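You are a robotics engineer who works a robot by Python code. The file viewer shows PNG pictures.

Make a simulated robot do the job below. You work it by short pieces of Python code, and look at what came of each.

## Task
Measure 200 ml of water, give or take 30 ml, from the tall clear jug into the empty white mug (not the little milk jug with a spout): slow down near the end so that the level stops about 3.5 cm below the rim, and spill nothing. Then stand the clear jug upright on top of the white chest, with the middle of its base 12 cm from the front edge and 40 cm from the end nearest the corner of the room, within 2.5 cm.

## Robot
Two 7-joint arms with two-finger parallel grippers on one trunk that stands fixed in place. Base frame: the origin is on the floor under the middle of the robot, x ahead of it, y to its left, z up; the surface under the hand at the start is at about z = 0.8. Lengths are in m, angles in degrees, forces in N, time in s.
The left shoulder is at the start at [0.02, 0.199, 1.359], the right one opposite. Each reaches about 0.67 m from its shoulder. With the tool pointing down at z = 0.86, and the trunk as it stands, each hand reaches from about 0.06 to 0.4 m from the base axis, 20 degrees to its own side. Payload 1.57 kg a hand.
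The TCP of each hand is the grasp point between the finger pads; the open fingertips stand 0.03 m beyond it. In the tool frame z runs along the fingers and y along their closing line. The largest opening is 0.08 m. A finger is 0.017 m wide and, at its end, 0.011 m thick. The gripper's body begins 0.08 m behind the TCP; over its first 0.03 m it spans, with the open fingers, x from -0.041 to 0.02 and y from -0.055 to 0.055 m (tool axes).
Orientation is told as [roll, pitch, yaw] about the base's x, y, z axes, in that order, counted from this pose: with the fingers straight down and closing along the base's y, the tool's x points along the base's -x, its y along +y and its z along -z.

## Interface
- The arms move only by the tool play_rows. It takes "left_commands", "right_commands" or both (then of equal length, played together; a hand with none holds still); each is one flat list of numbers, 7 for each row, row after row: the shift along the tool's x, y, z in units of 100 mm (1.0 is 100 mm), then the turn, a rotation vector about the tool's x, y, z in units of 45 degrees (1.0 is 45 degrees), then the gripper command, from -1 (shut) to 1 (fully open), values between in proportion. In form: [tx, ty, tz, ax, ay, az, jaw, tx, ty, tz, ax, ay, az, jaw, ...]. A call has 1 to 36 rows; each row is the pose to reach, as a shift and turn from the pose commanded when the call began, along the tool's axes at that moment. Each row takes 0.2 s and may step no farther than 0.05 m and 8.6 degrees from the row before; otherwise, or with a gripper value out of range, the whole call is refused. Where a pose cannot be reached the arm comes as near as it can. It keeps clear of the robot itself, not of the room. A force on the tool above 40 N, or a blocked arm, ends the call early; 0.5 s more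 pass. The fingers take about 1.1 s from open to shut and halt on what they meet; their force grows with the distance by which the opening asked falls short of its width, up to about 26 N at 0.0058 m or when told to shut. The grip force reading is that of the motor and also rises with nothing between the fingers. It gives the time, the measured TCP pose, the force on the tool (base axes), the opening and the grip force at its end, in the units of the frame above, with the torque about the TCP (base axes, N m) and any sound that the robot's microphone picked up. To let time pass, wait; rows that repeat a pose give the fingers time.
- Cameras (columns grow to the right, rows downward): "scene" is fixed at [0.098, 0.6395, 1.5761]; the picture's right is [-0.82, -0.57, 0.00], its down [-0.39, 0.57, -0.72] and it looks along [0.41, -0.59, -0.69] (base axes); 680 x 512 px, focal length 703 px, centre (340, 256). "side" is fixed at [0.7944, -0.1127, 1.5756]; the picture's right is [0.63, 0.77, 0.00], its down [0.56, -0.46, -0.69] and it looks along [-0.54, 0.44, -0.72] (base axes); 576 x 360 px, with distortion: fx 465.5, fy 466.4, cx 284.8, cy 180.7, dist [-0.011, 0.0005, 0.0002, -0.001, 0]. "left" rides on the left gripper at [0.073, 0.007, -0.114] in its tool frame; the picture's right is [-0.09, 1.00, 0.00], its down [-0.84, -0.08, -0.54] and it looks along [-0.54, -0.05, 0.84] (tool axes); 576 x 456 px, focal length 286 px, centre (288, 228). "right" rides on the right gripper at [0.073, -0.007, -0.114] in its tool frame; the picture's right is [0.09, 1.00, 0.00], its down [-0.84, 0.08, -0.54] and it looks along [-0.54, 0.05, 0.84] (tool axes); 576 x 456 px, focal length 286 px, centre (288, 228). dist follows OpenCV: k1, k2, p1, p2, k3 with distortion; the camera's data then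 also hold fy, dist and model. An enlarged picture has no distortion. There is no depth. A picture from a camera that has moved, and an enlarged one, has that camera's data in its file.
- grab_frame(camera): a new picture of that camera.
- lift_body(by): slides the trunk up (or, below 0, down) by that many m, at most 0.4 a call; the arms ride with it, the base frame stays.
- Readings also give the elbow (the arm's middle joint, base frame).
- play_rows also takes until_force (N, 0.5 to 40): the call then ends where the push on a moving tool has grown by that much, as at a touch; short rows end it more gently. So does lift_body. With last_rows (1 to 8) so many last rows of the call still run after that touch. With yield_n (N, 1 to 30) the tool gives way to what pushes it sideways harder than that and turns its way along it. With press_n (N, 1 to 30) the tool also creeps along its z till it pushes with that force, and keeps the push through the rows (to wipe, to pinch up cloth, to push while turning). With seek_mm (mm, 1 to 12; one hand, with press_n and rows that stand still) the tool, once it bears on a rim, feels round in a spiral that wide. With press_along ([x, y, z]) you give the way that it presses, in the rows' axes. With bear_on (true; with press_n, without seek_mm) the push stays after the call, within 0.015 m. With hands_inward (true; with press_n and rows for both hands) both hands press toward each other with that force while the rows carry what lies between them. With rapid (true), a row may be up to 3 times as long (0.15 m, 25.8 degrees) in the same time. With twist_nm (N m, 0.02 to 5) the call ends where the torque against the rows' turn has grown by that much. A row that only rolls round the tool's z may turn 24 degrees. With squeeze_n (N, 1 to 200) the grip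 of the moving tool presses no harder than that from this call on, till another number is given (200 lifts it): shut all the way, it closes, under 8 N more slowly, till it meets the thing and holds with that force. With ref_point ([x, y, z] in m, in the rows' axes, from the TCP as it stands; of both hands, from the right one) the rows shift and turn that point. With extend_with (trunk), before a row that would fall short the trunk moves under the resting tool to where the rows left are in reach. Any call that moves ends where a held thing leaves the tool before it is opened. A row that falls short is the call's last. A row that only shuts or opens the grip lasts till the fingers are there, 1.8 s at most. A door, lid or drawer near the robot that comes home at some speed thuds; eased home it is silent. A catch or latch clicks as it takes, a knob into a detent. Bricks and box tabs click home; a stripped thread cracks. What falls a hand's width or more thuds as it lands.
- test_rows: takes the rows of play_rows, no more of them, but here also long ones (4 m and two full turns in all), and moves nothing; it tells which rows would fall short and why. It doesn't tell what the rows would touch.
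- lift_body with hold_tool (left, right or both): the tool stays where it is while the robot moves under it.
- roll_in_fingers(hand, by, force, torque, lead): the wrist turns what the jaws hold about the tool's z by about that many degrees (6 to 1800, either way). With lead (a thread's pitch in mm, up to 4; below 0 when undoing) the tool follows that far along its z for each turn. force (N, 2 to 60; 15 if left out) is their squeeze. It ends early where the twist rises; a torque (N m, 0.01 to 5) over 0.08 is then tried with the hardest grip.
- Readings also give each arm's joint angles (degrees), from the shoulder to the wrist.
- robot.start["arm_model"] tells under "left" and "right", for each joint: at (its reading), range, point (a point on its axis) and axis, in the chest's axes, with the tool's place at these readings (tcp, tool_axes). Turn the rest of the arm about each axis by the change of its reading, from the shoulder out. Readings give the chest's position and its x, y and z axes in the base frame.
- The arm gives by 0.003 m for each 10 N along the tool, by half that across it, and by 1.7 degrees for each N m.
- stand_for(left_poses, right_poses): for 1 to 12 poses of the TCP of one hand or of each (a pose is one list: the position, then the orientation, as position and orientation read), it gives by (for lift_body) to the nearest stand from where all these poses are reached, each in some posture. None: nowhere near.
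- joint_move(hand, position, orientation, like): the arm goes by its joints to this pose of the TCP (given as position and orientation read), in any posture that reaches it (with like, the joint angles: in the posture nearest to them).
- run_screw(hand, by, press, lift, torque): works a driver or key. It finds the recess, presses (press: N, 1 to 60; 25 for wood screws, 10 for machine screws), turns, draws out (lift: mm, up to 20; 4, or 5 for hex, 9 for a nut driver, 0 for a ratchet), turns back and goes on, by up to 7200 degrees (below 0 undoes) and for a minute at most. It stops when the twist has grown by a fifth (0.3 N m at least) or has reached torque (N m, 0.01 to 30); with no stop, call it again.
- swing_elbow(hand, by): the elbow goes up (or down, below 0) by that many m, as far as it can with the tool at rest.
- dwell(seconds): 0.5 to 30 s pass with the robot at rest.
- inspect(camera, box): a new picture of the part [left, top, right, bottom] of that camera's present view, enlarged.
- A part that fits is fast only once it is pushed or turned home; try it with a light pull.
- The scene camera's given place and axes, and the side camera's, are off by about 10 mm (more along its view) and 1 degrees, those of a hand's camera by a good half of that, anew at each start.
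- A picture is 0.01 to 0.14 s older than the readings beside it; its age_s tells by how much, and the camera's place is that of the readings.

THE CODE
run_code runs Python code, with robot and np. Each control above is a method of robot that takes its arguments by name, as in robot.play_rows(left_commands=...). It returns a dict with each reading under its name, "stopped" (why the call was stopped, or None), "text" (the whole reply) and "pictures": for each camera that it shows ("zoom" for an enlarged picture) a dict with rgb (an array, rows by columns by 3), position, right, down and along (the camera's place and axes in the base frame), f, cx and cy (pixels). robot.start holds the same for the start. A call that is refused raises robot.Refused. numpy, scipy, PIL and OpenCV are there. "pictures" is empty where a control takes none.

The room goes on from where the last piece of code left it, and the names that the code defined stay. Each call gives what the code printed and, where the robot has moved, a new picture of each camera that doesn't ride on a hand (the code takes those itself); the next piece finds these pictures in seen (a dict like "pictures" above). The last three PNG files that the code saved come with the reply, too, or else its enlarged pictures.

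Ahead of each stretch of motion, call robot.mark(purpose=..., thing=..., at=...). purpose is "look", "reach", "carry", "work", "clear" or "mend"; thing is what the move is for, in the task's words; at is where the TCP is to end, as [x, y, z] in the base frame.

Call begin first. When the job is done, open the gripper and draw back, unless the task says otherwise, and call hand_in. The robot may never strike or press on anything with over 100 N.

Request:
begin()

```text
The code runs in /workdir/runs/start0.
clock: 0.0
left_position: [0.275, 0.3346, 1.1901]
left_orientation: [0.0, 0.1, 0.0]
left_contact_force: [-0.2, -0.6, 0.4]
left_moment: [-0.02, -0.02, 0.04]
left_width: 0.08
left_grasp_force: 0.1
left_joint angles: [54.0, 78.4, -39.5, 115.1, 90.1, -106.4, 33.6]
left_elbow: [0.0843, 0.4312, 1.3379]
right_position: [0.2946, 0.0296, 1.1457]
right_orientation: [0.0, 0.0, 0.0]
right_contact_force: [0.4, 0.6, 0.4]
right_moment: [0.0, 0.02, 0.02]
right_width: 0.0798
right_grasp_force: 0.1
right_joint angles: [81.9, 3.4, -81.7, 92.2, -97.9, 98.0, -92.4]
right_elbow: [0.2573, -0.1864, 1.3295]
trunk travel left (down, up): [-0.734, 0.506]
chest position: [-0.0006, -0.0007, 1.3598]
chest axes: [[1.0, 0.0, 0.0], [0.0, 1.0, 0.0], [0.0, 0.0, 1.0]]
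at 0 s; pictures: scene, side
```

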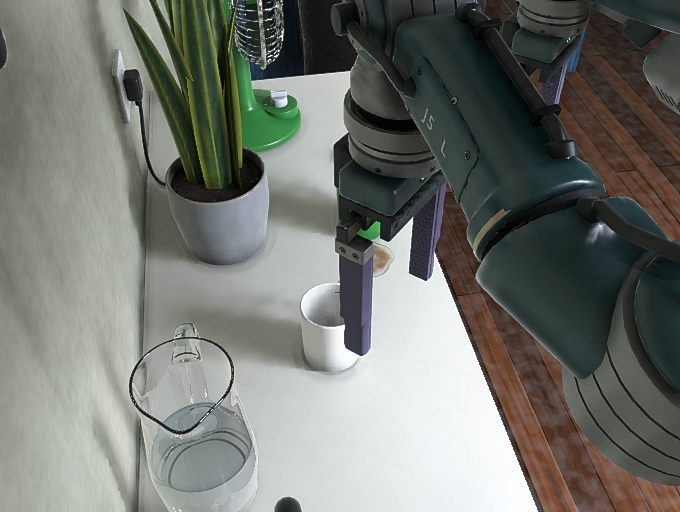

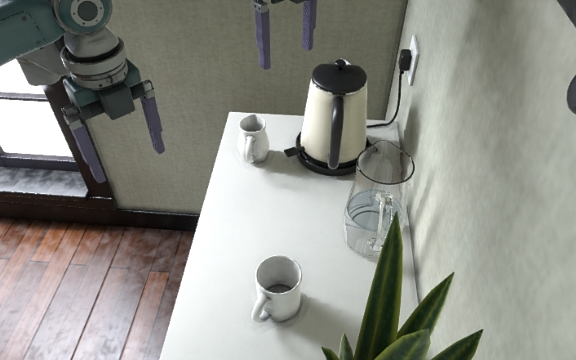

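```python
import json
from PIL import Image
print(robot.start.keys())
print(robot.start['arm_model'])
P={}
for c in ['scene','side','left','right']:
    r=robot.grab_frame(camera=c)
    p=r['pictures'][c]; P[c]=p
    print(c,{k:v for k,v in p.items() if k!='rgb'})
    Image.fromarray(p['rgb']).save(f'{c}0.png')
```

```text
dict_keys(['stopped', 'text', 'clock', 'left_position', 'left_orientation', 'left_contact_force', 'left_moment', 'left_width', 'left_grasp_force', 'left_joint angles', 'left_elbow', 'right_position', 'right_orientation', 'right_contact_force', 'right_moment', 'right_width', 'right_grasp_force', 'right_joint angles', 'right_elbow', 'trunk travel left (down, up)', 'chest position', 'chest axes', 'pictures', 'arm_model'])
{'left': {'at': [53.97, 78.42, -39.51, 115.1, 90.13, -106.44, 33.64], 'range': [[-66.0, 170.0], [-23.0, 147.0], [-147.0, 147.0], [2.0, 144.0], [-164.0, 164.0], [-115.0, 115.0], [-172.0, 172.0]], 'point': [[0.02, 0.1378, 0.0], [0.02, 0.1989, 0.0], [0.0316, 0.2692, -0.0085], [0.0839, 0.4299, -0.0215], [0.1548, 0.4142, -0.0014], [0.2747, 0.3345, 0.0411], [0.2747, 0.3345, -0.0139]], 'axis': [[0.0, -1.0, 0.0], [0.5882, 0.0, 0.8087], [-0.1623, -0.9797, 0.118], [0.237, -0.1548, -0.9591], [-0.7986, 0.5312, -0.2831], [-0.5538, -0.8326, -0.0001], [-0.0001, 0.0, 1.0]], 'slides': [False, False, False, False, False, False, False], 'tcp': [0.2748, 0.3345, -0.1689], 'tool_axes': [[-1.0, -0.0002, -0.0001], [-0.0002, 1.0, 0.0], [0.0001, 0.0, -1.0]]}, 'right': {'at': [81.87, 3.43, -81.72, 92.15, -97.89, 98.02, -92.43], 'range': [[-66.0, 170.0], [-23.0, 147.0], [-147.0, 147.0], [2.0, 144.0], [-164.0, 164.0], [-115.0, 115.0], [-172.0, 172.0]], 'point': [[0.02, -0.1378, 0.0], [0.02, -0.1989, 0.0], [0.0909, -0.2032, -0.0101], [0.2584, -0.1874, -0.0302], [0.2873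, -0.1181, -0.024], [0.2936, 0.0305, -0.003], [0.2936, 0.0305, -0.058]], 'axis': [[0.0, -1.0, 0.0], [-0.1414, 0.0, -0.99], [0.9882, -0.0598, -0.1411], [0.1314, -0.1438, 0.9808], [0.0418, 0.9893, 0.1394], [-0.9991, 0.0422, 0.0001], [-0.0001, 0.0, -1.0]], 'slides': [False, False, False, False, False, False, False], 'tcp': [0.2936, 0.0305, -0.213], 'tool_axes': [[-1.0, -0.0001, 0.0001], [-0.0001, 1.0, 0.0], [-0.0001, 0.0, -1.0]]}}
scene {'position': array([0.098 , 0.6395, 1.5761]), 'right': array([-0.8236, -0.5672,  0.    ]), 'down': array([-0.3924,  0.5697, -0.7222]), 'along': array([ 0.4096, -0.5948, -0.6917]), 'f': 703.4, 'cx': 340.0, 'cy': 256.0, 'age_s': 0.089}
side {'position': array([ 0.7944, -0.1127,  1.5756]), 'right': array([0.6348, 0.7727, 0.    ]), 'down': array([ 0.5575, -0.458 , -0.6924]), 'along': array([-0.535 ,  0.4395, -0.7215]), 'f': 465.5, 'cx': 284.8, 'cy': 180.7, 'fy': 466.4, 'dist': array([-0.011 ,  0.0005,  0.0002, -0.001 ,  0.    ]), 'model': 'radial', 'age_s': 0.07}
left {'position': array([0.2006, 0.3414, 1.3062]), 'right': array([0.0909, 0.9959, 0.001 ]), 'down': array([ 0.8371, -0.0769,  0.5415]), 'along': array([ 0.5393, -0.0484, -0.8407]), 'f': 286.2, 'cx': 288.0, 'cy': 228.0, 'age_s': 0.03}
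right {'position': array([0.2208, 0.0244, 1.2601]), 'right': array([-9.270e-02,  9.957e-01,  3.000e-04]), 'down': array([0.8375, 0.0778, 0.5408]), 'along': array([ 0.5385,  0.0503, -0.8412]), 'f': 286.2, 'cx': 288.0, 'cy': 228.0, 'age_s': 0.042}
at 0 s; pictures: side0.png, left0.png, right0.png
```

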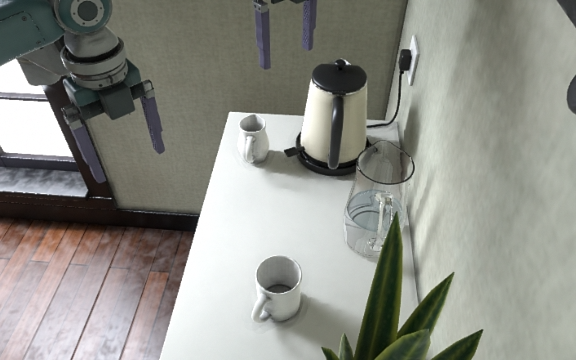

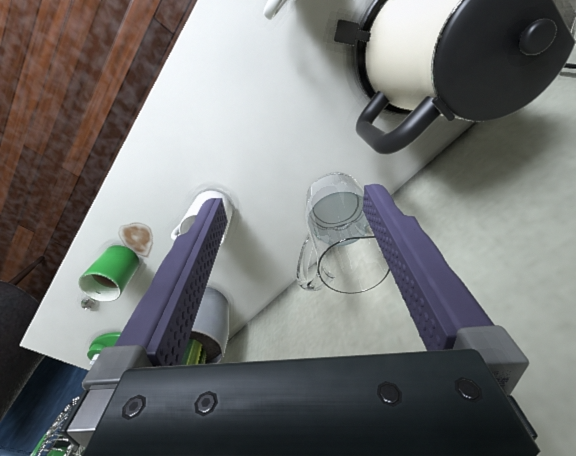

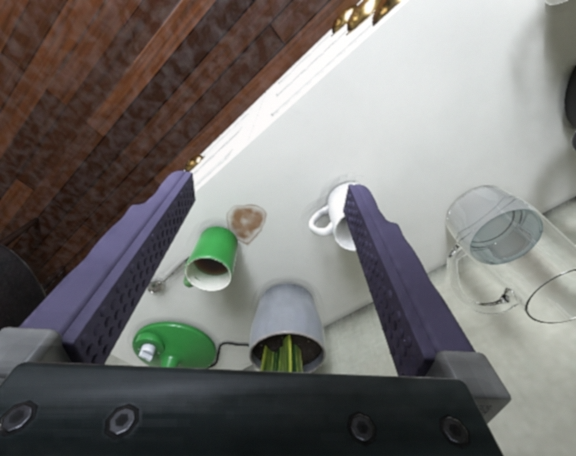

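```python
Z={}
def zoom(cam,box,name):
    r=robot.inspect(camera=cam,box=box)
    p=r['pictures']['zoom']; Z[name]=p
    print(name,p['rgb'].shape,{k:v for k,v in p.items() if k!='rgb'})
    Image.fromarray(p['rgb']).save(name+'.png')
    return p
zoom('scene',[100,300,300,512],'sc_jug')
zoom('side',[320,125,440,270],'sd_jug')
zoom('right',[420,160,576,340],'r_jug')
```

```text
sc_jug (512, 680, 3) {'position': array([0.098 , 0.6395, 1.5761]), 'right': array([-0.8236, -0.5672,  0.    ]), 'down': array([-0.3924,  0.5697, -0.7222]), 'along': array([ 0.4096, -0.5948, -0.6917]), 'f': 1698.7, 'cx': 678.1, 'cy': -106.3, 'age_s': 0.089}
sd_jug (358, 576, 3) {'position': array([ 0.7944, -0.1127,  1.5756]), 'right': array([0.6348, 0.7727, 0.    ]), 'down': array([ 0.5575, -0.458 , -0.6924]), 'along': array([-0.535 ,  0.4395, -0.7215]), 'f': 1149.9, 'cx': 52.1, 'cy': 137.6, 'age_s': 0.07}
r_jug (456, 576, 3) {'position': array([0.2208, 0.0244, 1.2601]), 'right': array([-9.270e-02,  9.957e-01,  3.000e-04]), 'down': array([0.8375, 0.0778, 0.5408]), 'along': array([ 0.5385,  0.0503, -0.8412]), 'f': 725.1, 'cx': -153.6, 'cy': 172.3, 'age_s': 0.042}
at 0 s; pictures: sc_jug.png, sd_jug.png, r_jug.png
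```

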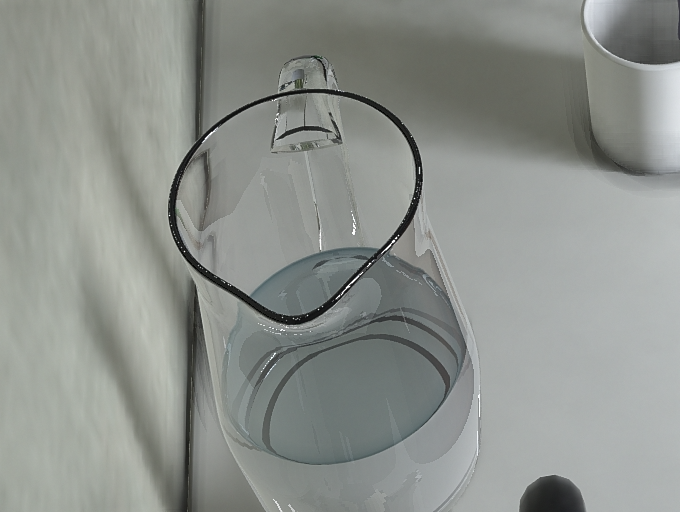

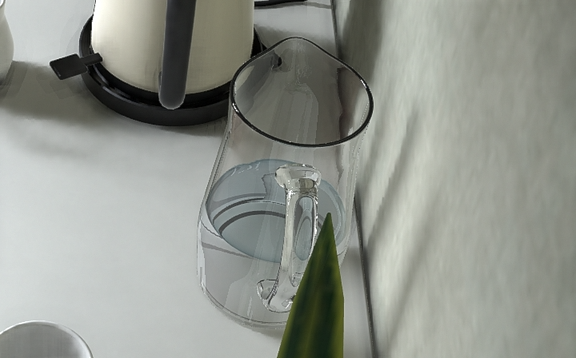

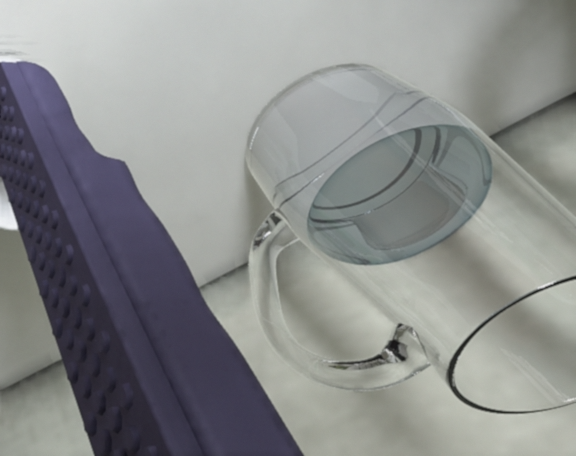

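```python
zoom('left',[270,160,420,310],'l_jug')
zoom('scene',[280,265,400,385],'sc_mug')
zoom('side',[230,245,330,335],'sd_mug')
```

```text
l_jug (456, 576, 3) {'position': array([0.2006, 0.3414, 1.3062]), 'right': array([0.0909, 0.9959, 0.001 ]), 'down': array([ 0.8371, -0.0769,  0.5415]), 'along': array([ 0.5393, -0.0484, -0.8407]), 'f': 870.2, 'cx': 114.7, 'cy': 206.7, 'age_s': 0.03}
sc_mug (512, 680, 3) {'position': array([0.098 , 0.6395, 1.5761]), 'right': array([-0.8236, -0.5672,  0.    ]), 'down': array([-0.3924,  0.5697, -0.7222]), 'along': array([ 0.4096, -0.5948, -0.6917]), 'f': 3001.0, 'cx': 340.0, 'cy': -38.4, 'age_s': 0.089}
sd_mug (358, 576, 3) {'position': array([ 0.7944, -0.1127,  1.5756]), 'right': array([0.6348, 0.7727, 0.    ]), 'down': array([ 0.5575, -0.458 , -0.6924]), 'along': array([-0.535 ,  0.4395, -0.7215]), 'f': 1852.2, 'cx': 306.8, 'cy': -255.4, 'age_s': 0.07}
at 0 s; pictures: l_jug.png, sc_mug.png, sd_mug.png
```

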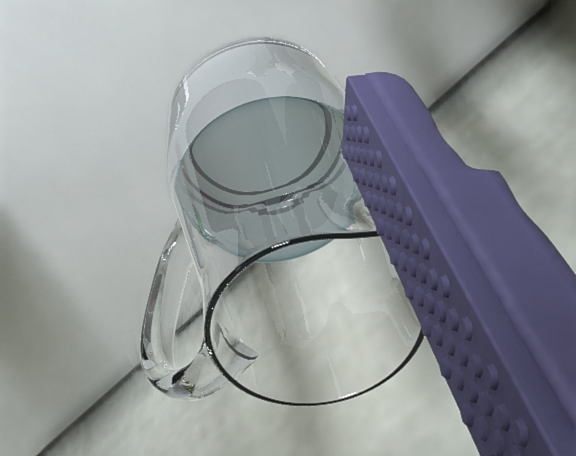

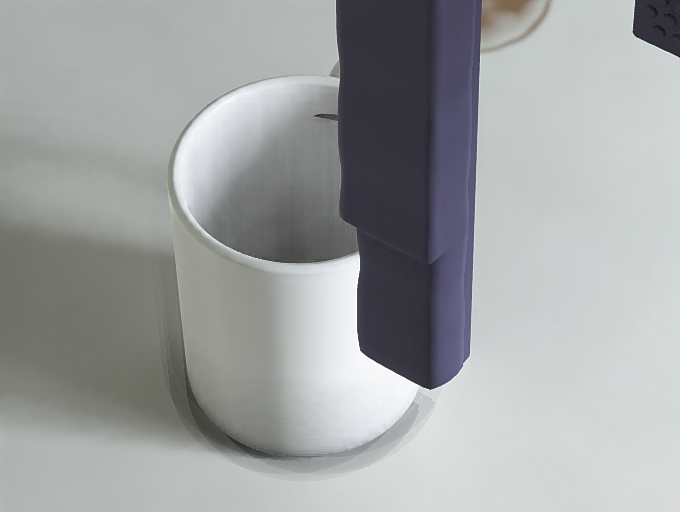

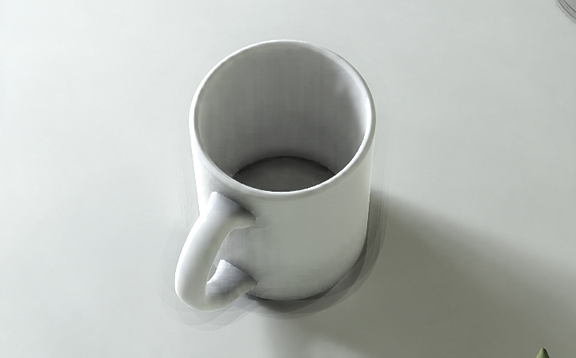

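```python
import cv2
from scipy.spatial.transform import Rotation as Rot
from scipy.optimize import least_squares
np.set_printoptions(precision=4,suppress=True,linewidth=160)
def ray(p,u,v):
    if 'dist' in p:
        K=np.array([[p['f'],0,p['cx']],[0,p['fy'],p['cy']],[0,0,1]])
        x,y=cv2.undistortPoints(np.array([[[u,v]]],float),K,np.array(p['dist']))[0,0]
    else:
        x,y=(u-p['cx'])/p['f'],(v-p['cy'])/p['f']
    d=p['along']+x*p['right']+y*p['down']
    return p['position'],d/np.linalg.norm(d)
def onz(p,u,v,z):
    o,d=ray(p,u,v); return o+d*(z-o[2])/d[2]
def tri(obs):
    A=np.zeros((3,3));b=np.zeros(3);R=[]
    for p,u,v in obs:
        o,d=ray(p,u,v);M=np.eye(3)-np.outer(d,d);A+=M;b+=M@o;R.append((o,M))
    x=np.linalg.solve(A,b)
    return x,[round(float(np.linalg.norm(M@(x-o))),4) for o,M in R]
def proj(p,X):
    X=np.atleast_2d(X)-p['position']
    z=X@p['along'];x=X@p['right']/z;y=X@p['down']/z
    if 'dist' in p:
        k1,k2,p1,p2,k3=p['dist'];r2=x*x+y*y;s=1+k1*r2+k2*r2*r2
        x,y=x*s+2*p1*x*y+p2*(r2+2*x*x),y*s+p1*(r2+2*y*y)+2*p2*x*y
        return np.c_[p['cx']+p['f']*x,p['cy']+p['fy']*y]
    return np.c_[p['cx']+p['f']*x,p['cy']+p['f']*y]
print('spout',tri([(Z['sc_jug'],292,320),(Z['sd_jug'],297,38)]))
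print('mug rim c',tri([(Z['sc_mug'],298,173),(Z['sd_mug'],283,119)]))
print('jug rim c',tri([(Z['sc_jug'],296,193),(Z['sd_jug'],301,98),(Z['l_jug'],318,320)]))
print('stain',tri([(P['scene'],381,260),(P['left'],136,238),(P['right'],247,222)]))
for z in [0.8]:
    print('side corner',onz(P['side'],229,112,z),onz(P['side'],160,358,z),onz(P['side'],398,116,z),onz(P['side'],415,300,z))
    print('scene',onz(P['scene'],440,252,z),onz(P['scene'],539,510,z),onz(P['scene'],150,95,z),onz(P['scene'],140,505,z),onz(P['scene'],350,72,z))
    print('left',onz(P['left'],20,346,z),onz(P['left'],195,0,z),onz(P['left'],300,283,z),onz(P['left'],460,135,z))
    print('right',onz(P['right'],195,190,z),onz(P['right'],405,0,z))
```

```text
spout (array([0.4165, 0.432 , 1.0167]), [0.001, 0.001])
mug rim c (array([0.4563, 0.1476, 0.9045]), [0.0035, 0.0035])
jug rim c (array([0.4555, 0.3962, 1.0144]), [0.0077, 0.0062, 0.0112])
stain (array([ 0.4939, -0.0174,  0.8268]), [0.0168, 0.0222, 0.0062])
side corner [-0.0735  0.4061  0.8   ] [ 0.4062 -0.0672  0.8   ] [0.2265 0.7448 0.8   ] [0.6097 0.3522 0.8   ]
scene [ 0.4307 -0.1265  0.8   ] [0.1264 0.1917 0.8   ] [ 1.1623 -0.2038  0.8   ] [0.5116 0.4496 0.8   ] [ 0.8706 -0.5211  0.8   ]
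left [ 0.8549 -0.4876  0.8   ] [0.1381 0.2178 0.8   ] [0.6844 0.3267 0.8   ] [0.361  0.6279 0.8   ]
right [ 0.4513 -0.1185  0.8   ] [0.1605 0.1674 0.8   ]
at 0 s; pictures: none, as the robot has not moved
```

```python
zoom('right',[435,225,540,325],'r_h')
zoom('left',[280,215,360,300],'l_h')
zoom('side',[355,180,415,260],'sd_h')
```

```text
r_h (456, 576, 3) {'position': array([0.2208, 0.0244, 1.2601]), 'right': array([-0.0927,  0.9957,  0.0003]), 'down': array([0.8375, 0.0778, 0.5408]), 'along': array([ 0.5385,  0.0503, -0.8412]), 'f': 1305.2, 'cx': -621.7, 'cy': 13.7, 'age_s': 0.042}
l_h (456, 576, 3) {'position': array([0.2006, 0.3414, 1.3062]), 'right': array([0.0909, 0.9959, 0.001 ]), 'down': array([ 0.8371, -0.0769,  0.5415]), 'along': array([ 0.5393, -0.0484, -0.8407]), 'f': 1535.6, 'cx': 116.3, 'cy': 69.7, 'age_s': 0.03}
sd_h (358, 576, 3) {'position': array([ 0.7944, -0.1127,  1.5756]), 'right': array([0.6348, 0.7727, 0.    ]), 'down': array([ 0.5575, -0.458 , -0.6924]), 'along': array([-0.535 ,  0.4395, -0.7215]), 'f': 2085.0, 'cx': -161.5, 'cy': 3.2, 'age_s': 0.07}
at 0 s; pictures: r_h.png, l_h.png, sd_h.png
```

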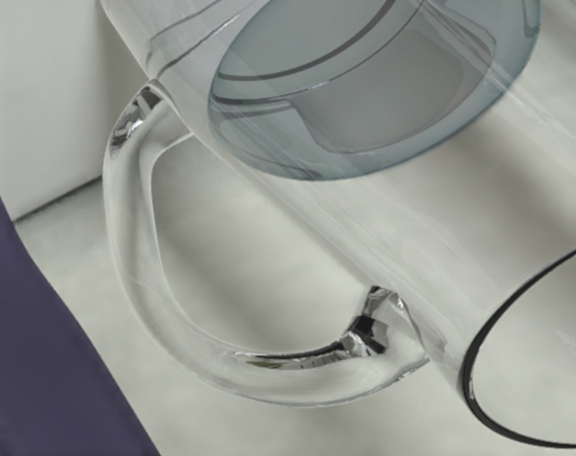

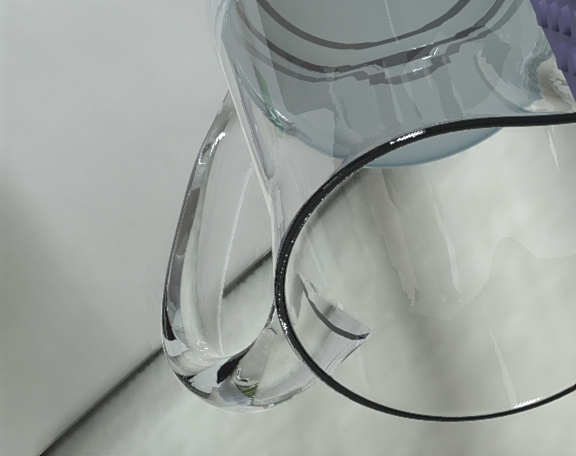

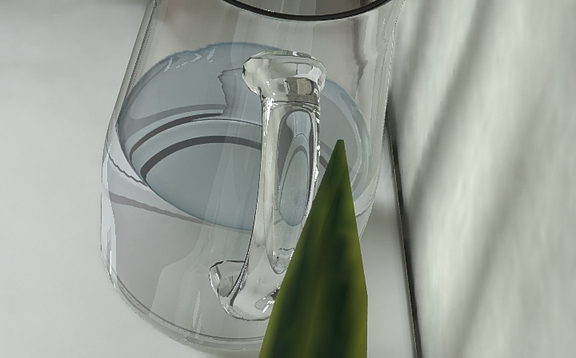

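```python
zoom('side',[50,60,190,200],'sd_rf')
zoom('side',[215,0,345,170],'sd_lf')
zoom('scene',[320,200,460,370],'sc_lf')
```

```text
sd_rf (358, 576, 3) {'position': array([ 0.7944, -0.1127,  1.5756]), 'right': array([0.6348, 0.7727, 0.    ]), 'down': array([ 0.5575, -0.458 , -0.6924]), 'along': array([-0.535 ,  0.4395, -0.7215]), 'f': 1190.9, 'cx': 710.1, 'cy': 308.9, 'age_s': 0.07}
sd_lf (358, 576, 3) {'position': array([ 0.7944, -0.1127,  1.5756]), 'right': array([0.6348, 0.7727, 0.    ]), 'down': array([ 0.5575, -0.458 , -0.6924]), 'along': array([-0.535 ,  0.4395, -0.7215]), 'f': 980.9, 'cx': 297.8, 'cy': 380.9, 'age_s': 0.07}
sc_lf (512, 680, 3) {'position': array([0.098 , 0.6395, 1.5761]), 'right': array([-0.8236, -0.5672,  0.    ]), 'down': array([-0.3924,  0.5697, -0.7222]), 'along': array([ 0.4096, -0.5948, -0.6917]), 'f': 2118.3, 'cx': 189.4, 'cy': 168.7, 'age_s': 0.089}
at 0 s; pictures: sd_rf.png, sd_lf.png, sc_lf.png
```

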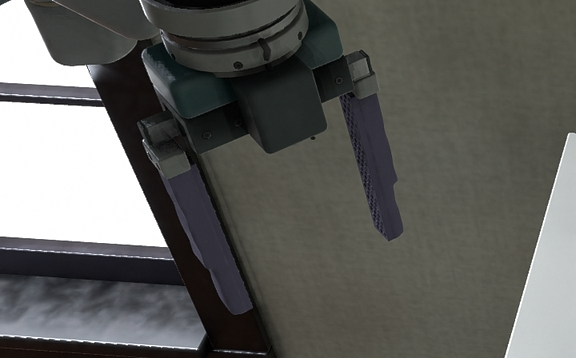

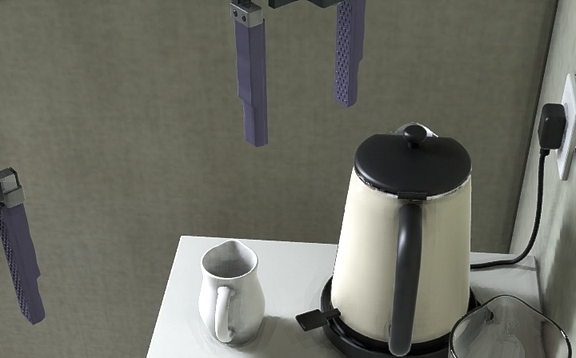

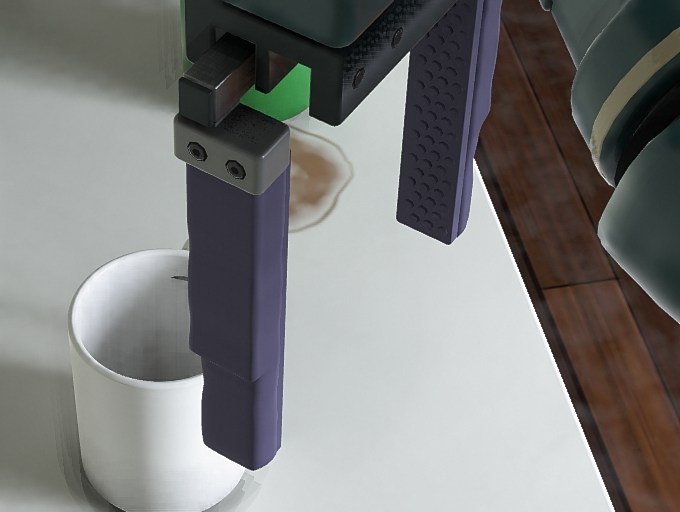

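```python
zoom('left',[0,200,200,370],'l_far')
zoom('right',[120,170,370,380],'r_far')
zoom('scene',[130,50,370,280],'sc_far')
```

```text
l_far (456, 576, 3) {'position': array([0.2006, 0.3414, 1.3062]), 'right': array([0.0909, 0.9959, 0.001 ]), 'down': array([ 0.8371, -0.0769,  0.5415]), 'along': array([ 0.5393, -0.0484, -0.8407]), 'f': 767.8, 'cx': 772.5, 'cy': 75.1, 'age_s': 0.03}
r_far (456, 576, 3) {'position': array([0.2208, 0.0244, 1.2601]), 'right': array([-0.0927,  0.9957,  0.0003]), 'down': array([0.8375, 0.0778, 0.5408]), 'along': array([ 0.5385,  0.0503, -0.8412]), 'f': 621.5, 'cx': 381.4, 'cy': 125.9, 'age_s': 0.042}
sc_far (512, 680, 3) {'position': array([0.098 , 0.6395, 1.5761]), 'right': array([-0.8236, -0.5672,  0.    ]), 'down': array([-0.3924,  0.5697, -0.7222]), 'along': array([ 0.4096, -0.5948, -0.6917]), 'f': 1565.7, 'cx': 540.3, 'cy': 458.6, 'age_s': 0.089}
at 0 s; pictures: l_far.png, r_far.png, sc_far.png
```

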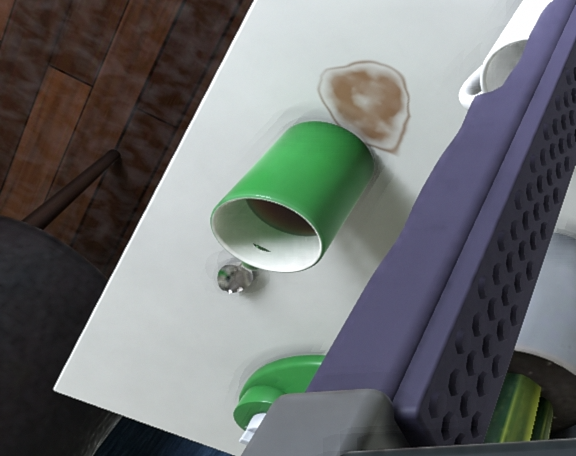

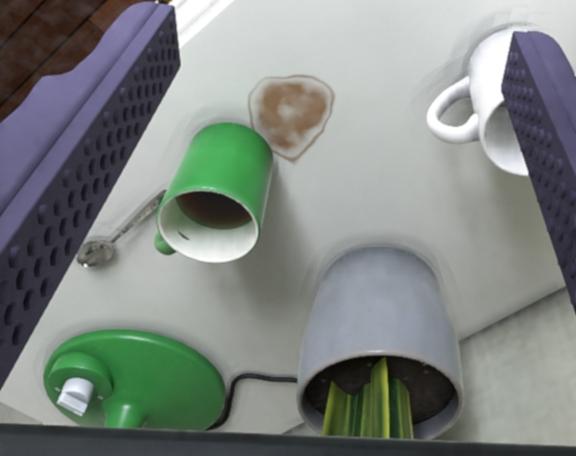

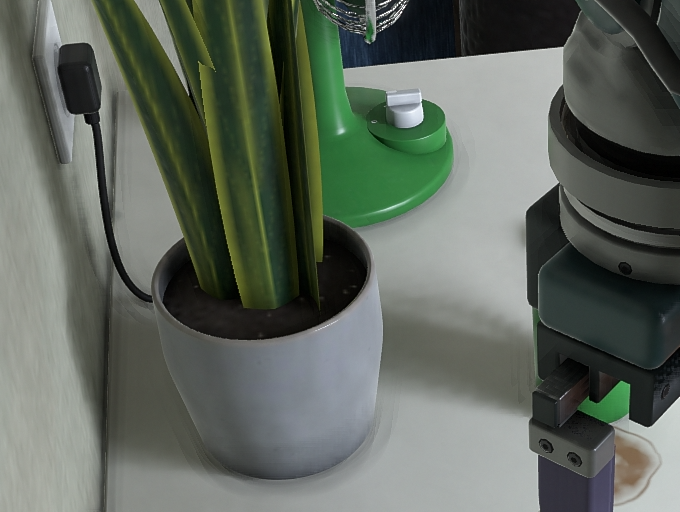

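```python
zoom('side',[270,30,440,190],'sd_ket')
zoom('left',[250,0,576,200],'l_ket')
zoom('left',[160,175,250,255],'l_mug')
```

```text
sd_ket (358, 576, 3) {'position': array([ 0.7944, -0.1127,  1.5756]), 'right': array([0.6348, 0.7727, 0.    ]), 'down': array([ 0.5575, -0.458 , -0.6924]), 'along': array([-0.535 ,  0.4395, -0.7215]), 'f': 1041.4, 'cx': 130.2, 'cy': 337.4, 'age_s': 0.07}
l_ket (456, 576, 3) {'position': array([0.2006, 0.3414, 1.3062]), 'right': array([0.0909, 0.9959, 0.001 ]), 'down': array([ 0.8371, -0.0769,  0.5415]), 'along': array([ 0.5393, -0.0484, -0.8407]), 'f': 505.7, 'cx': 67.1, 'cy': 402.8, 'age_s': 0.03}
l_mug (456, 576, 3) {'position': array([0.2006, 0.3414, 1.3062]), 'right': array([0.0909, 0.9959, 0.001 ]), 'down': array([ 0.8371, -0.0769,  0.5415]), 'along': array([ 0.5393, -0.0484, -0.8407]), 'f': 1631.6, 'cx': 761.1, 'cy': 302.1, 'age_s': 0.03}
at 0 s; pictures: sd_ket.png, l_ket.png, l_mug.png
```

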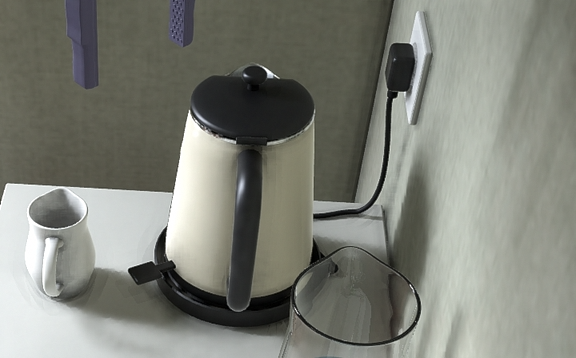

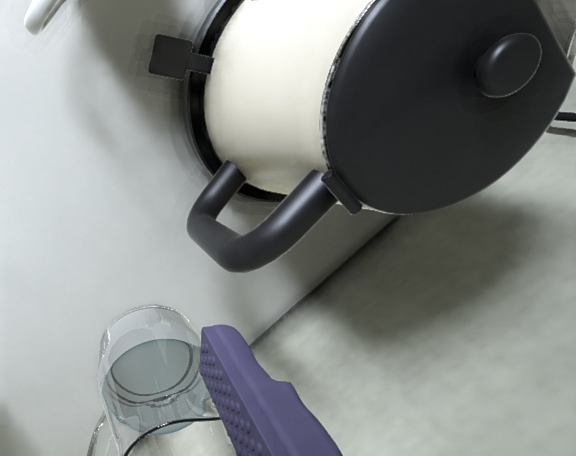

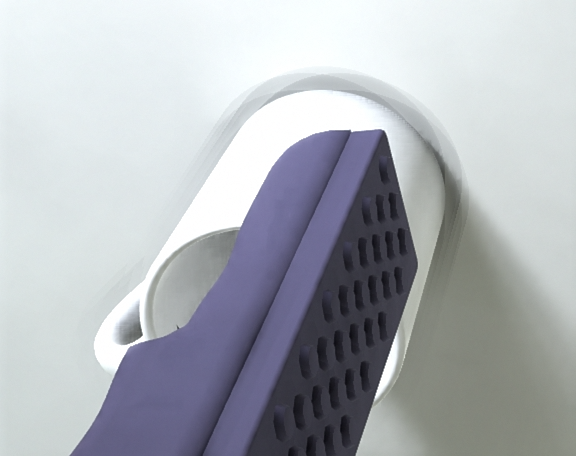

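```python
R0=np.diag([-1.,1,-1])
def toolR(o): return Rot.from_euler('xyz',o,degrees=True).as_matrix()@R0
def oriOf(R): return Rot.from_matrix(R@R0.T).as_euler('xyz',degrees=True)
camof={}
for k in Z: camof[k]={'sc':'scene','sd':'side','l':'left','r':'right'}[k.split('_')[0]]
for k in P: Z[k]=P[k]; camof[k]=k
CAMS=['scene','side','left','right']
corr={c:np.zeros(6) for c in CAMS}
def cp(name,cr=None):
    cr=cr or corr
    p=dict(Z[name]);c=cr[camof[name]]
    M=np.c_[p['right'],p['down'],p['along']]
    U,_,Vt=np.linalg.svd(M);M=U@Vt
    p['position']=p['position']+M@c[3:]
    M=M@Rot.from_rotvec(c[:3]).as_matrix()
    p['right'],p['down'],p['along']=M.T
    return p
S=robot.start
Lp,LR=np.array(S['left_position']),toolR(S['left_orientation'])
Rp,RR=np.array(S['right_position']),toolR(S['right_orientation'])
def LT(*v): return Lp+LR@np.array(v)
def RT(*v): return Rp+RR@np.array(v)
w=0.0085
known=[('sc_lf',397,220,LT(-w,-.04,.03)),('sc_lf',451,244,LT(w,-.04,.03)),
('l_mug',384,130,LT(w,-.04,.03)),('l_mug',417,263,LT(-w,-.04,.03)),
('l_jug',347,77,LT(w,.04,.03)),('l_jug',342,150,LT(-w,.04,.03)),
('r_far',174,6,RT(w,-.04,.03)),('r_far',180,66,RT(-w,-.04,.03)),
('r_far',514,33,RT(w,.04,.03)),('r_far',502,92,RT(-w,.04,.03)),
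('sd_rf',374,226,RT(w,.04,.03)),('sd_rf',388,241,RT(-w,.04,.03)),
('sd_lf',336,98,LT(w,.04,.03)),('sd_lf',347,107,LT(-w,.04,.03))]
for n,u,v,X in known: print(n,u,v,proj(Z[n],X))
# edge points
def edge_pts(name,a,b,n=8,hw=5,mode='grad'):
    g=Z[name]['rgb'].astype(np.float32).mean(2)
    a=np.array(a,float);b=np.array(b,float);d=(b-a)/np.linalg.norm(b-a);nn=np.array([-d[1],d[0]])
    out=[]
    for t in np.linspace(0,1,n):
        c=a+t*(b-a);s=np.arange(-hw,hw+.01,.25)
        prof=0
        for k in [-2,-1,0,1,2]:
            pts=c+k*d+s[:,None]*nn
            prof=prof+cv2.remap(g,pts[:,0].astype(np.float32)[None],pts[:,1].astype(np.float32)[None],cv2.INTER_LINEAR,borderMode=cv2.BORDER_REPLICATE)[0]
        if mode=='grad':
            gr=np.abs(np.gradient(prof));gr=np.where(gr>0.5*gr.max(),gr,0);k=(gr*s).sum()/gr.sum()
        else:
            k=s[np.argmin(prof)]
        out.append((name,*(c+k*nn+0.5)))
    return out
front=edge_pts('scene',(441,255),(537,506))+edge_pts('side',(227,118),(161,355))+edge_pts('left',(24,338),(192,5))
endk=edge_pts('side',(233,112),(300,115),4,3)+edge_pts('sd_ket',(325,201),(352,203),2,4)
endf=edge_pts('sc_far',(350,68),(560,48),5)+edge_pts('l_far',(60,392),(230,452),5)
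for L in (front,endk,endf): print(np.array([x[1:] for x in L]).round(1).tolist())
```

```text
sc_lf 397 220 [[349.121  284.8312]]
sc_lf 451 244 [[403.891  311.3429]]
l_mug 384 130 [[346.8904  94.9873]]
l_mug 417 263 [[384.1679 242.8023]]
l_jug 347 77 [[330.7159  59.3493]]
l_jug 342 150 [[326.8515 142.069 ]]
r_far 174 6 [[217.8942  21.1273]]
r_far 180 66 [[221.0483  80.917 ]]
r_far 514 33 [[533.5768  48.1231]]
r_far 502 92 [[519.4598 105.0108]]
sd_rf 374 226 [[393.5056 224.5543]]
sd_rf 388 241 [[408.2841 240.1439]]
sd_lf 336 98 [[348.7822  97.8181]]
sd_lf 347 107 [[362.8146 106.389 ]]
[[437.0, 257.2], [451.0, 293.0], [465.2, 328.6], [479.4, 364.3], [493.6, 400.0], [507.9, 435.6], [522.2, 471.3], [536.4, 506.9], [227.5, 118.5], [217.9, 152.3], [208.4, 186.1], [198.5, 219.9], [189.0, 253.7], [179.5, 287.6], [170.1, 321.4], [160.5, 355.2], [23.0, 337.7], [47.4, 290.4], [71.9, 243.0], [96.5, 195.8], [120.9, 148.4], [145.4, 101.1], [169.9, 53.8], [194.3, 6.4]]
[[233.5, 111.9], [255.9, 113.0], [278.2, 114.5], [300.5, 115.8], [325.5, 201.4], [352.5, 202.9]]
[[350.5, 68.0], [402.9, 62.8], [455.4, 57.6], [507.9, 52.1], [560.4, 47.0], [60.2, 393.3], [102.7, 408.5], [145.1, 423.8], [187.5, 438.9], [230.0, 453.9]]
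at 0 s; pictures: none, as the robot has not moved
```

```python
pts={
'stainA':[('sc_lf',354,172),('l_far',319,92),('r_far',0,0)],
}
pts={
'stain_tip':[('l_far',397,153),('r_far',294,161)],
'fanknob':[('sc_far',404,96),('r_far',71,405)],
'ketknob':[('sd_ket',254,73),('l_ket',512,64)],
'lever':[('sd_ket',146,272),('l_ket',171,56)],
'hinge':[('sd_ket',252,140),('l_ket',343,191)],
'spout':[('sc_jug',292,320),('sd_jug',297,38)],
'hroot':[('sc_jug',307,137),('l_h',333,318),('r_h',402,322),('sd_h',285,72)],
}
def dark_ring(name,ptsl,hw=5):
    g=Z[name]['rgb'].astype(np.float32).mean(2)
    return [(name,u,v) for u,v in ptsl]
jugrim=dark_ring('sc_jug',[(172,213),(180,175),(200,142),(240,110),(280,95),(320,91),(360,99),(400,126),(417,160),(419,185),(412,212)])\
 +dark_ring('sd_jug',[(232,92),(237,112),(255,131),(280,141),(310,145),(340,140),(362,126),(372,104),(367,86)])\
 +dark_ring('l_h',[(281,290),(287,250),(310,205),(350,168),(292,338),(320,373),(360,400),(410,416),(460,418),(520,410),(570,393)])\
 +dark_ring('r_jug',[(452,372),(460,347),(490,316),(530,293),(460,394),(490,409),(530,413),(570,408)])
mugrim=dark_ring('sc_mug',[(168,175),(178,138),(205,104),(245,82),(290,75),(325,77)])\
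 +dark_ring('sd_mug',[(189,118),(200,83),(235,51),(283,40),(330,51),(365,82),(377,118)])\
 +dark_ring('l_mug',[(140,305),(150,272),(180,245),(225,228)])\
 +dark_ring('r_far',[(480,135),(487,157),(505,171),(525,175)])
potrim=[]
def circ_res(p,u,v,c,r):
    X=onz(p,u,v,c[2]); dv=X[:2]-c[:2]; n=dv/np.linalg.norm(dv)
    Y=np.r_[c[:2]+r*n,c[2]]; t=np.array([-n[1],n[0],0])
    a=proj(p,Y)[0];b=proj(p,Y+1e-3*t)[0];d=(b-a)/np.linalg.norm(b-a)
    return np.cross(d,np.array([u,v])-a)
def line_res(p,u,v,A,B):
    o,d=ray(p,u,v);n=np.cross(A-o,B-o);n/=np.linalg.norm(n)
    return (n@d)*p['f']
def sig(name):
    return max(1.0,0.6*Z[name]['f']/P[camof[name]]['f'])
extra_res=[]
def unpack(x):
    cr={c:x[6*i:6*i+6] for i,c in enumerate(CAMS)}
    q=x[24:]
    return cr,dict(zt=q[0],th=q[1],C=q[2:4],Ln=q[4],jc=q[5:8],jr=q[8],mc=q[9:12],mr=q[12])
def resid(x,verbose=False):
    cr,m=unpack(x);cache={}
    def C(n):
        if n not in cache: cache[n]=cp(n,cr)
        return cache[n]
    r=[]
    for c in CAMS:
        k=1 if c in('scene','side') else .6
        r+=list(cr[c][:3]/(np.radians(.8)*k))+list(cr[c][3:]/(np.array([.008,.008,.014])*k))
    def add(tag,vals):
        r.extend(vals)
        if verbose: print(tag,np.round(vals,1))
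    for n,u,v,X in known: add('k'+n,(proj(C(n),X)[0]-[u,v])/(sig(n)+0.0007*Z[n]['f']/np.linalg.norm(X-Z[n]['position'])))
    for k,ob in pts.items():
        X,_=tri([(C(n),u,v) for n,u,v in ob])
        add(k,np.concatenate([(proj(C(n),X)[0]-[u,v])/(sig(n)*1.5) for n,u,v in ob]))
    e=np.array([np.cos(m['th']),np.sin(m['th']),0]);g=np.array([-e[1],e[0],0]);C0=np.r_[m['C'],m['zt']]
    add('front',[line_res(C(n),u,v,C0,C0+e)/sig(n)/1.5 for n,u,v in front])
    add('endk',[line_res(C(n),u,v,C0,C0+g)/sig(n)/1.5 for n,u,v in endk])
    add('endf',[line_res(C(n),u,v,C0+e*m['Ln'],C0+e*m['Ln']+g)/sig(n)/1.5 for n,u,v in endf])
    add('jug',[circ_res(C(n),u,v,m['jc'],m['jr'])/sig(n)/1.5 for n,u,v in jugrim])
    add('mug',[circ_res(C(n),u,v,m['mc'],m['mr'])/sig(n)/1.5 for n,u,v in mugrim])
    for f in extra_res: f(C,m,add)
    r.append((m['zt']-0.8)/0.02)
    return np.array(r)
x0=np.r_[np.zeros(24),0.8,-0.78,-0.07,0.4,1.3,0.455,0.395,1.015,0.05,0.456,0.148,0.9,0.04]
sol=least_squares(resid,x0,loss='soft_l1',x_scale=0.01)
resid(sol.x,True);corr,M=unpack(sol.x)
for c in CAMS: print(c,np.degrees(corr[c][:3]),corr[c][3:]*1000)
print(M); print(np.sqrt(np.diag(np.linalg.inv(sol.jac.T@sol.jac)))[24:])
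for k,ob in pts.items(): print(k,tri([(cp(n),u,v) for n,u,v in ob]))
```

```text
ksc_lf [-0.5 -0.2]
ksc_lf [-0.2  0.3]
kl_mug [-0.1 -0.6]
kl_mug [0.1 0.7]
kl_jug [-0.2 -0.6]
kl_jug [-0.  1.]
kr_far [ 0.2 -0.5]
kr_far [0.3 0.7]
kr_far [-0.1 -0.6]
kr_far [-0.5 -0. ]
ksd_rf [ 0.  -0.1]
ksd_rf [0.3 0.1]
ksd_lf [-1.  -0.1]
ksd_lf [ 0.4 -0.3]
stain_tip [ 0.   0.2  0.  -0.2]
fanknob [-0.  -0.1  0.1 -0.1]
ketknob [ 0.1 -0.  -0.2 -0. ]
lever [-0.2  0.   0.3  0.2]
hinge [-0.2  0.1  0.4  0.2]
spout [ 1.1 -0.   0.6 -0. ]
hroot [-0.9  0.4 -0.9 -0.9  0.5  1.  -0.  -0.1]
front [-0.  -0.2 -0.1 -0.1 -0.   0.1  0.2  0.3 -0.  -0.1 -0.1  0.1 -0.  -0.  -0.2 -0.2  0.2  0.2  0.2  0.   0.1 -0.  -0.1 -0.1]
endk [ 0.  -0.1  0.   0.1  0.  -0. ]
endf [-0.2 -0.1  0.   0.2  0.3  0.  -0.  -0.  -0.1 -0.2]
jug [-0.2 -0.7 -0.2  0.3  0.3  0.2 -0.2 -0.5 -0.6 -0.2  0.  -0.4  0.4  0.8  0.1 -0.3 -0.4 -0.2  0.6  0.6  0.1  0.2  0.4  0.2  0.2 -0.1 -0.   0.  -0.3 -0.1  0.3
  0.   0.7  0.5 -0.1 -0.6 -0.5  1.   2.7]
mug [ 0.1 -0.2  0.2  0.3 -0.2 -0.4  0.7  0.4  0.2 -0.1 -0.2  0.1  0.6  0.2  0.2 -0.6 -0.8  0.  -0.  -0.1 -0.4]
scene [-0.4283 -0.5236 -0.0781] [-6.6784 13.5658  4.2772]
side [0.0199 0.0723 0.2184] [10.1953  0.3685 -0.5637]
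left [ 0.3622 -0.1837  0.1969] [-2.7019 -1.5543 -1.2972]
right [-0.541   0.2794  0.4881] [6.3181 1.2642 9.874 ]
{'zt': np.float64(0.7951138771639584), 'th': np.float64(-0.7846879899354975), 'C': array([-0.0726,  0.4213]), 'Ln': np.float64(1.2965812669266783), 'jc': array([0.4601, 0.4053, 1.0059]), 'jr': np.float64(0.049096537094913024), 'mc': array([0.4581, 0.1641, 0.8913]), 'mr': np.float64(0.0393635893468601)}
[0.0137 0.0056 0.0163 0.0105 0.044  0.0016 0.0015 0.0017 0.0005 0.0019 0.0015 0.0025 0.0006]
stain_tip (array([ 0.5686, -0.0141,  0.7962]), [0.0004, 0.0004])
fanknob (array([ 0.87  , -0.2427,  0.8559]), [0.0002, 0.0002])
ketknob (array([0.2105, 0.5348, 1.038 ]), [0.0001, 0.0001])
lever (array([0.1897, 0.4204, 0.835 ]), [0.0004, 0.0004])
hinge (array([0.2627, 0.4836, 1.0131]), [0.0003, 0.0003])
spout (array([0.4176, 0.4501, 1.0065]), [0.0009, 0.0009])
hroot (array([0.4952, 0.371 , 0.9753]), [0.0009, 0.0018, 0.0012, 0.0001])
at 0 s; pictures: none, as the robot has not moved
```

```python
def ortho(name,origin,ex,ey,xr,yr,res=0.0004,grid=0.01):
    p=cp(name) if isinstance(name,str) else name
    xs=np.arange(xr[0],xr[1],res);ys=np.arange(yr[1],yr[0],-res)
    X=origin+xs[None,:,None]*ex+ys[:,None,None]*ey
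    uv=proj(p,X.reshape(-1,3)).reshape(len(ys),len(xs),2).astype(np.float32)-0.5
    im=cv2.remap(p['rgb'],uv[...,0],uv[...,1],cv2.INTER_LINEAR).copy()
    ov=im.copy()
    for k in range(int(np.ceil(xr[0]/grid)),int(xr[1]/grid)+1):
        u=int(round((k*grid-xr[0])/res));cv2.line(ov,(u,0),(u,im.shape[0]),(255,0,0) if k%5==0 else (255,255,0),1)
    for k in range(int(np.ceil(yr[0]/grid)),int(yr[1]/grid)+1):
        v=int(round((yr[1]-k*grid)/res));cv2.line(ov,(0,v),(im.shape[1],v),(255,0,0) if k%5==0 else (255,255,0),1)
    im=cv2.addWeighted(im,.75,ov,.25,0)
    for k in range(int(np.ceil(xr[0]/grid)),int(xr[1]/grid)+1):
        if k%2==0: cv2.putText(im,f'{k*grid*100:.0f}',(int((k*grid-xr[0])/res)-5,10),0,.35,(255,0,0),1)
    for k in range(int(np.ceil(yr[0]/grid)),int(yr[1]/grid)+1):
        if k%2==0: cv2.putText(im,f'{k*grid*100:.0f}',(0,int((yr[1]-k*grid)/res)+4),0,.35,(255,0,0),1)
    return im
ha=np.radians(-45.5);hd=np.array([np.cos(ha),np.sin(ha),0]);hn=np.array([-hd[1],hd[0],0]);ez=np.array([0,0,1.])
J0=np.r_[M['jc'][:2],M['zt']]
a=ortho('r_jug',J0,hd,ez,(-0.08,0.13),(-0.03,0.24))
b=ortho('l_jug',J0,hd,ez,(-0.08,0.13),(-0.03,0.24))
Image.fromarray(np.hstack([a,b])).save('o.png')
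# overlay of circles
def draw(name,curves,scale=1):
    p=cp(name) if isinstance(name,str) else name
    im=cv2.resize(p['rgb'],None,fx=scale,fy=scale,interpolation=cv2.INTER_CUBIC).copy()
    for cv_,col in curves:
        cv_=np.atleast_2d(cv_)
        ok=(cv_-p['position'])@p['along']>0.01
        uv=proj(p,cv_[ok])*scale-0.5
        for q in uv:
            if abs(q).max()<5000: cv2.circle(im,(int(round(q[0])),int(round(q[1]))),1 if len(cv_)>1 else 3,col,-1)
    return im
def circ(c,r,n=60,ax=None):
    t=np.linspace(0,2*np.pi,n,endpoint=False)
    Rm=np.eye(3) if ax is None else ax
    return np.array(c)+np.c_[r*np.cos(t),r*np.sin(t),0*t]@Rm.T
cur=[(circ(J0+[0,0,.005],.055),(255,0,0)),(circ(J0+[0,0,.07],.052),(0,255,0)),(circ(M['jc'],.049),(0,0,255))]
Image.fromarray(np.hstack([draw('r_jug',cur),draw('l_jug',cur)])).save('o2.png')
Image.fromarray(np.hstack([draw('sc_jug',cur)[:358],draw('sd_jug',cur)])).save('o3.png')
```

```text
at 0 s; pictures: o.png, o2.png, o3.png
```

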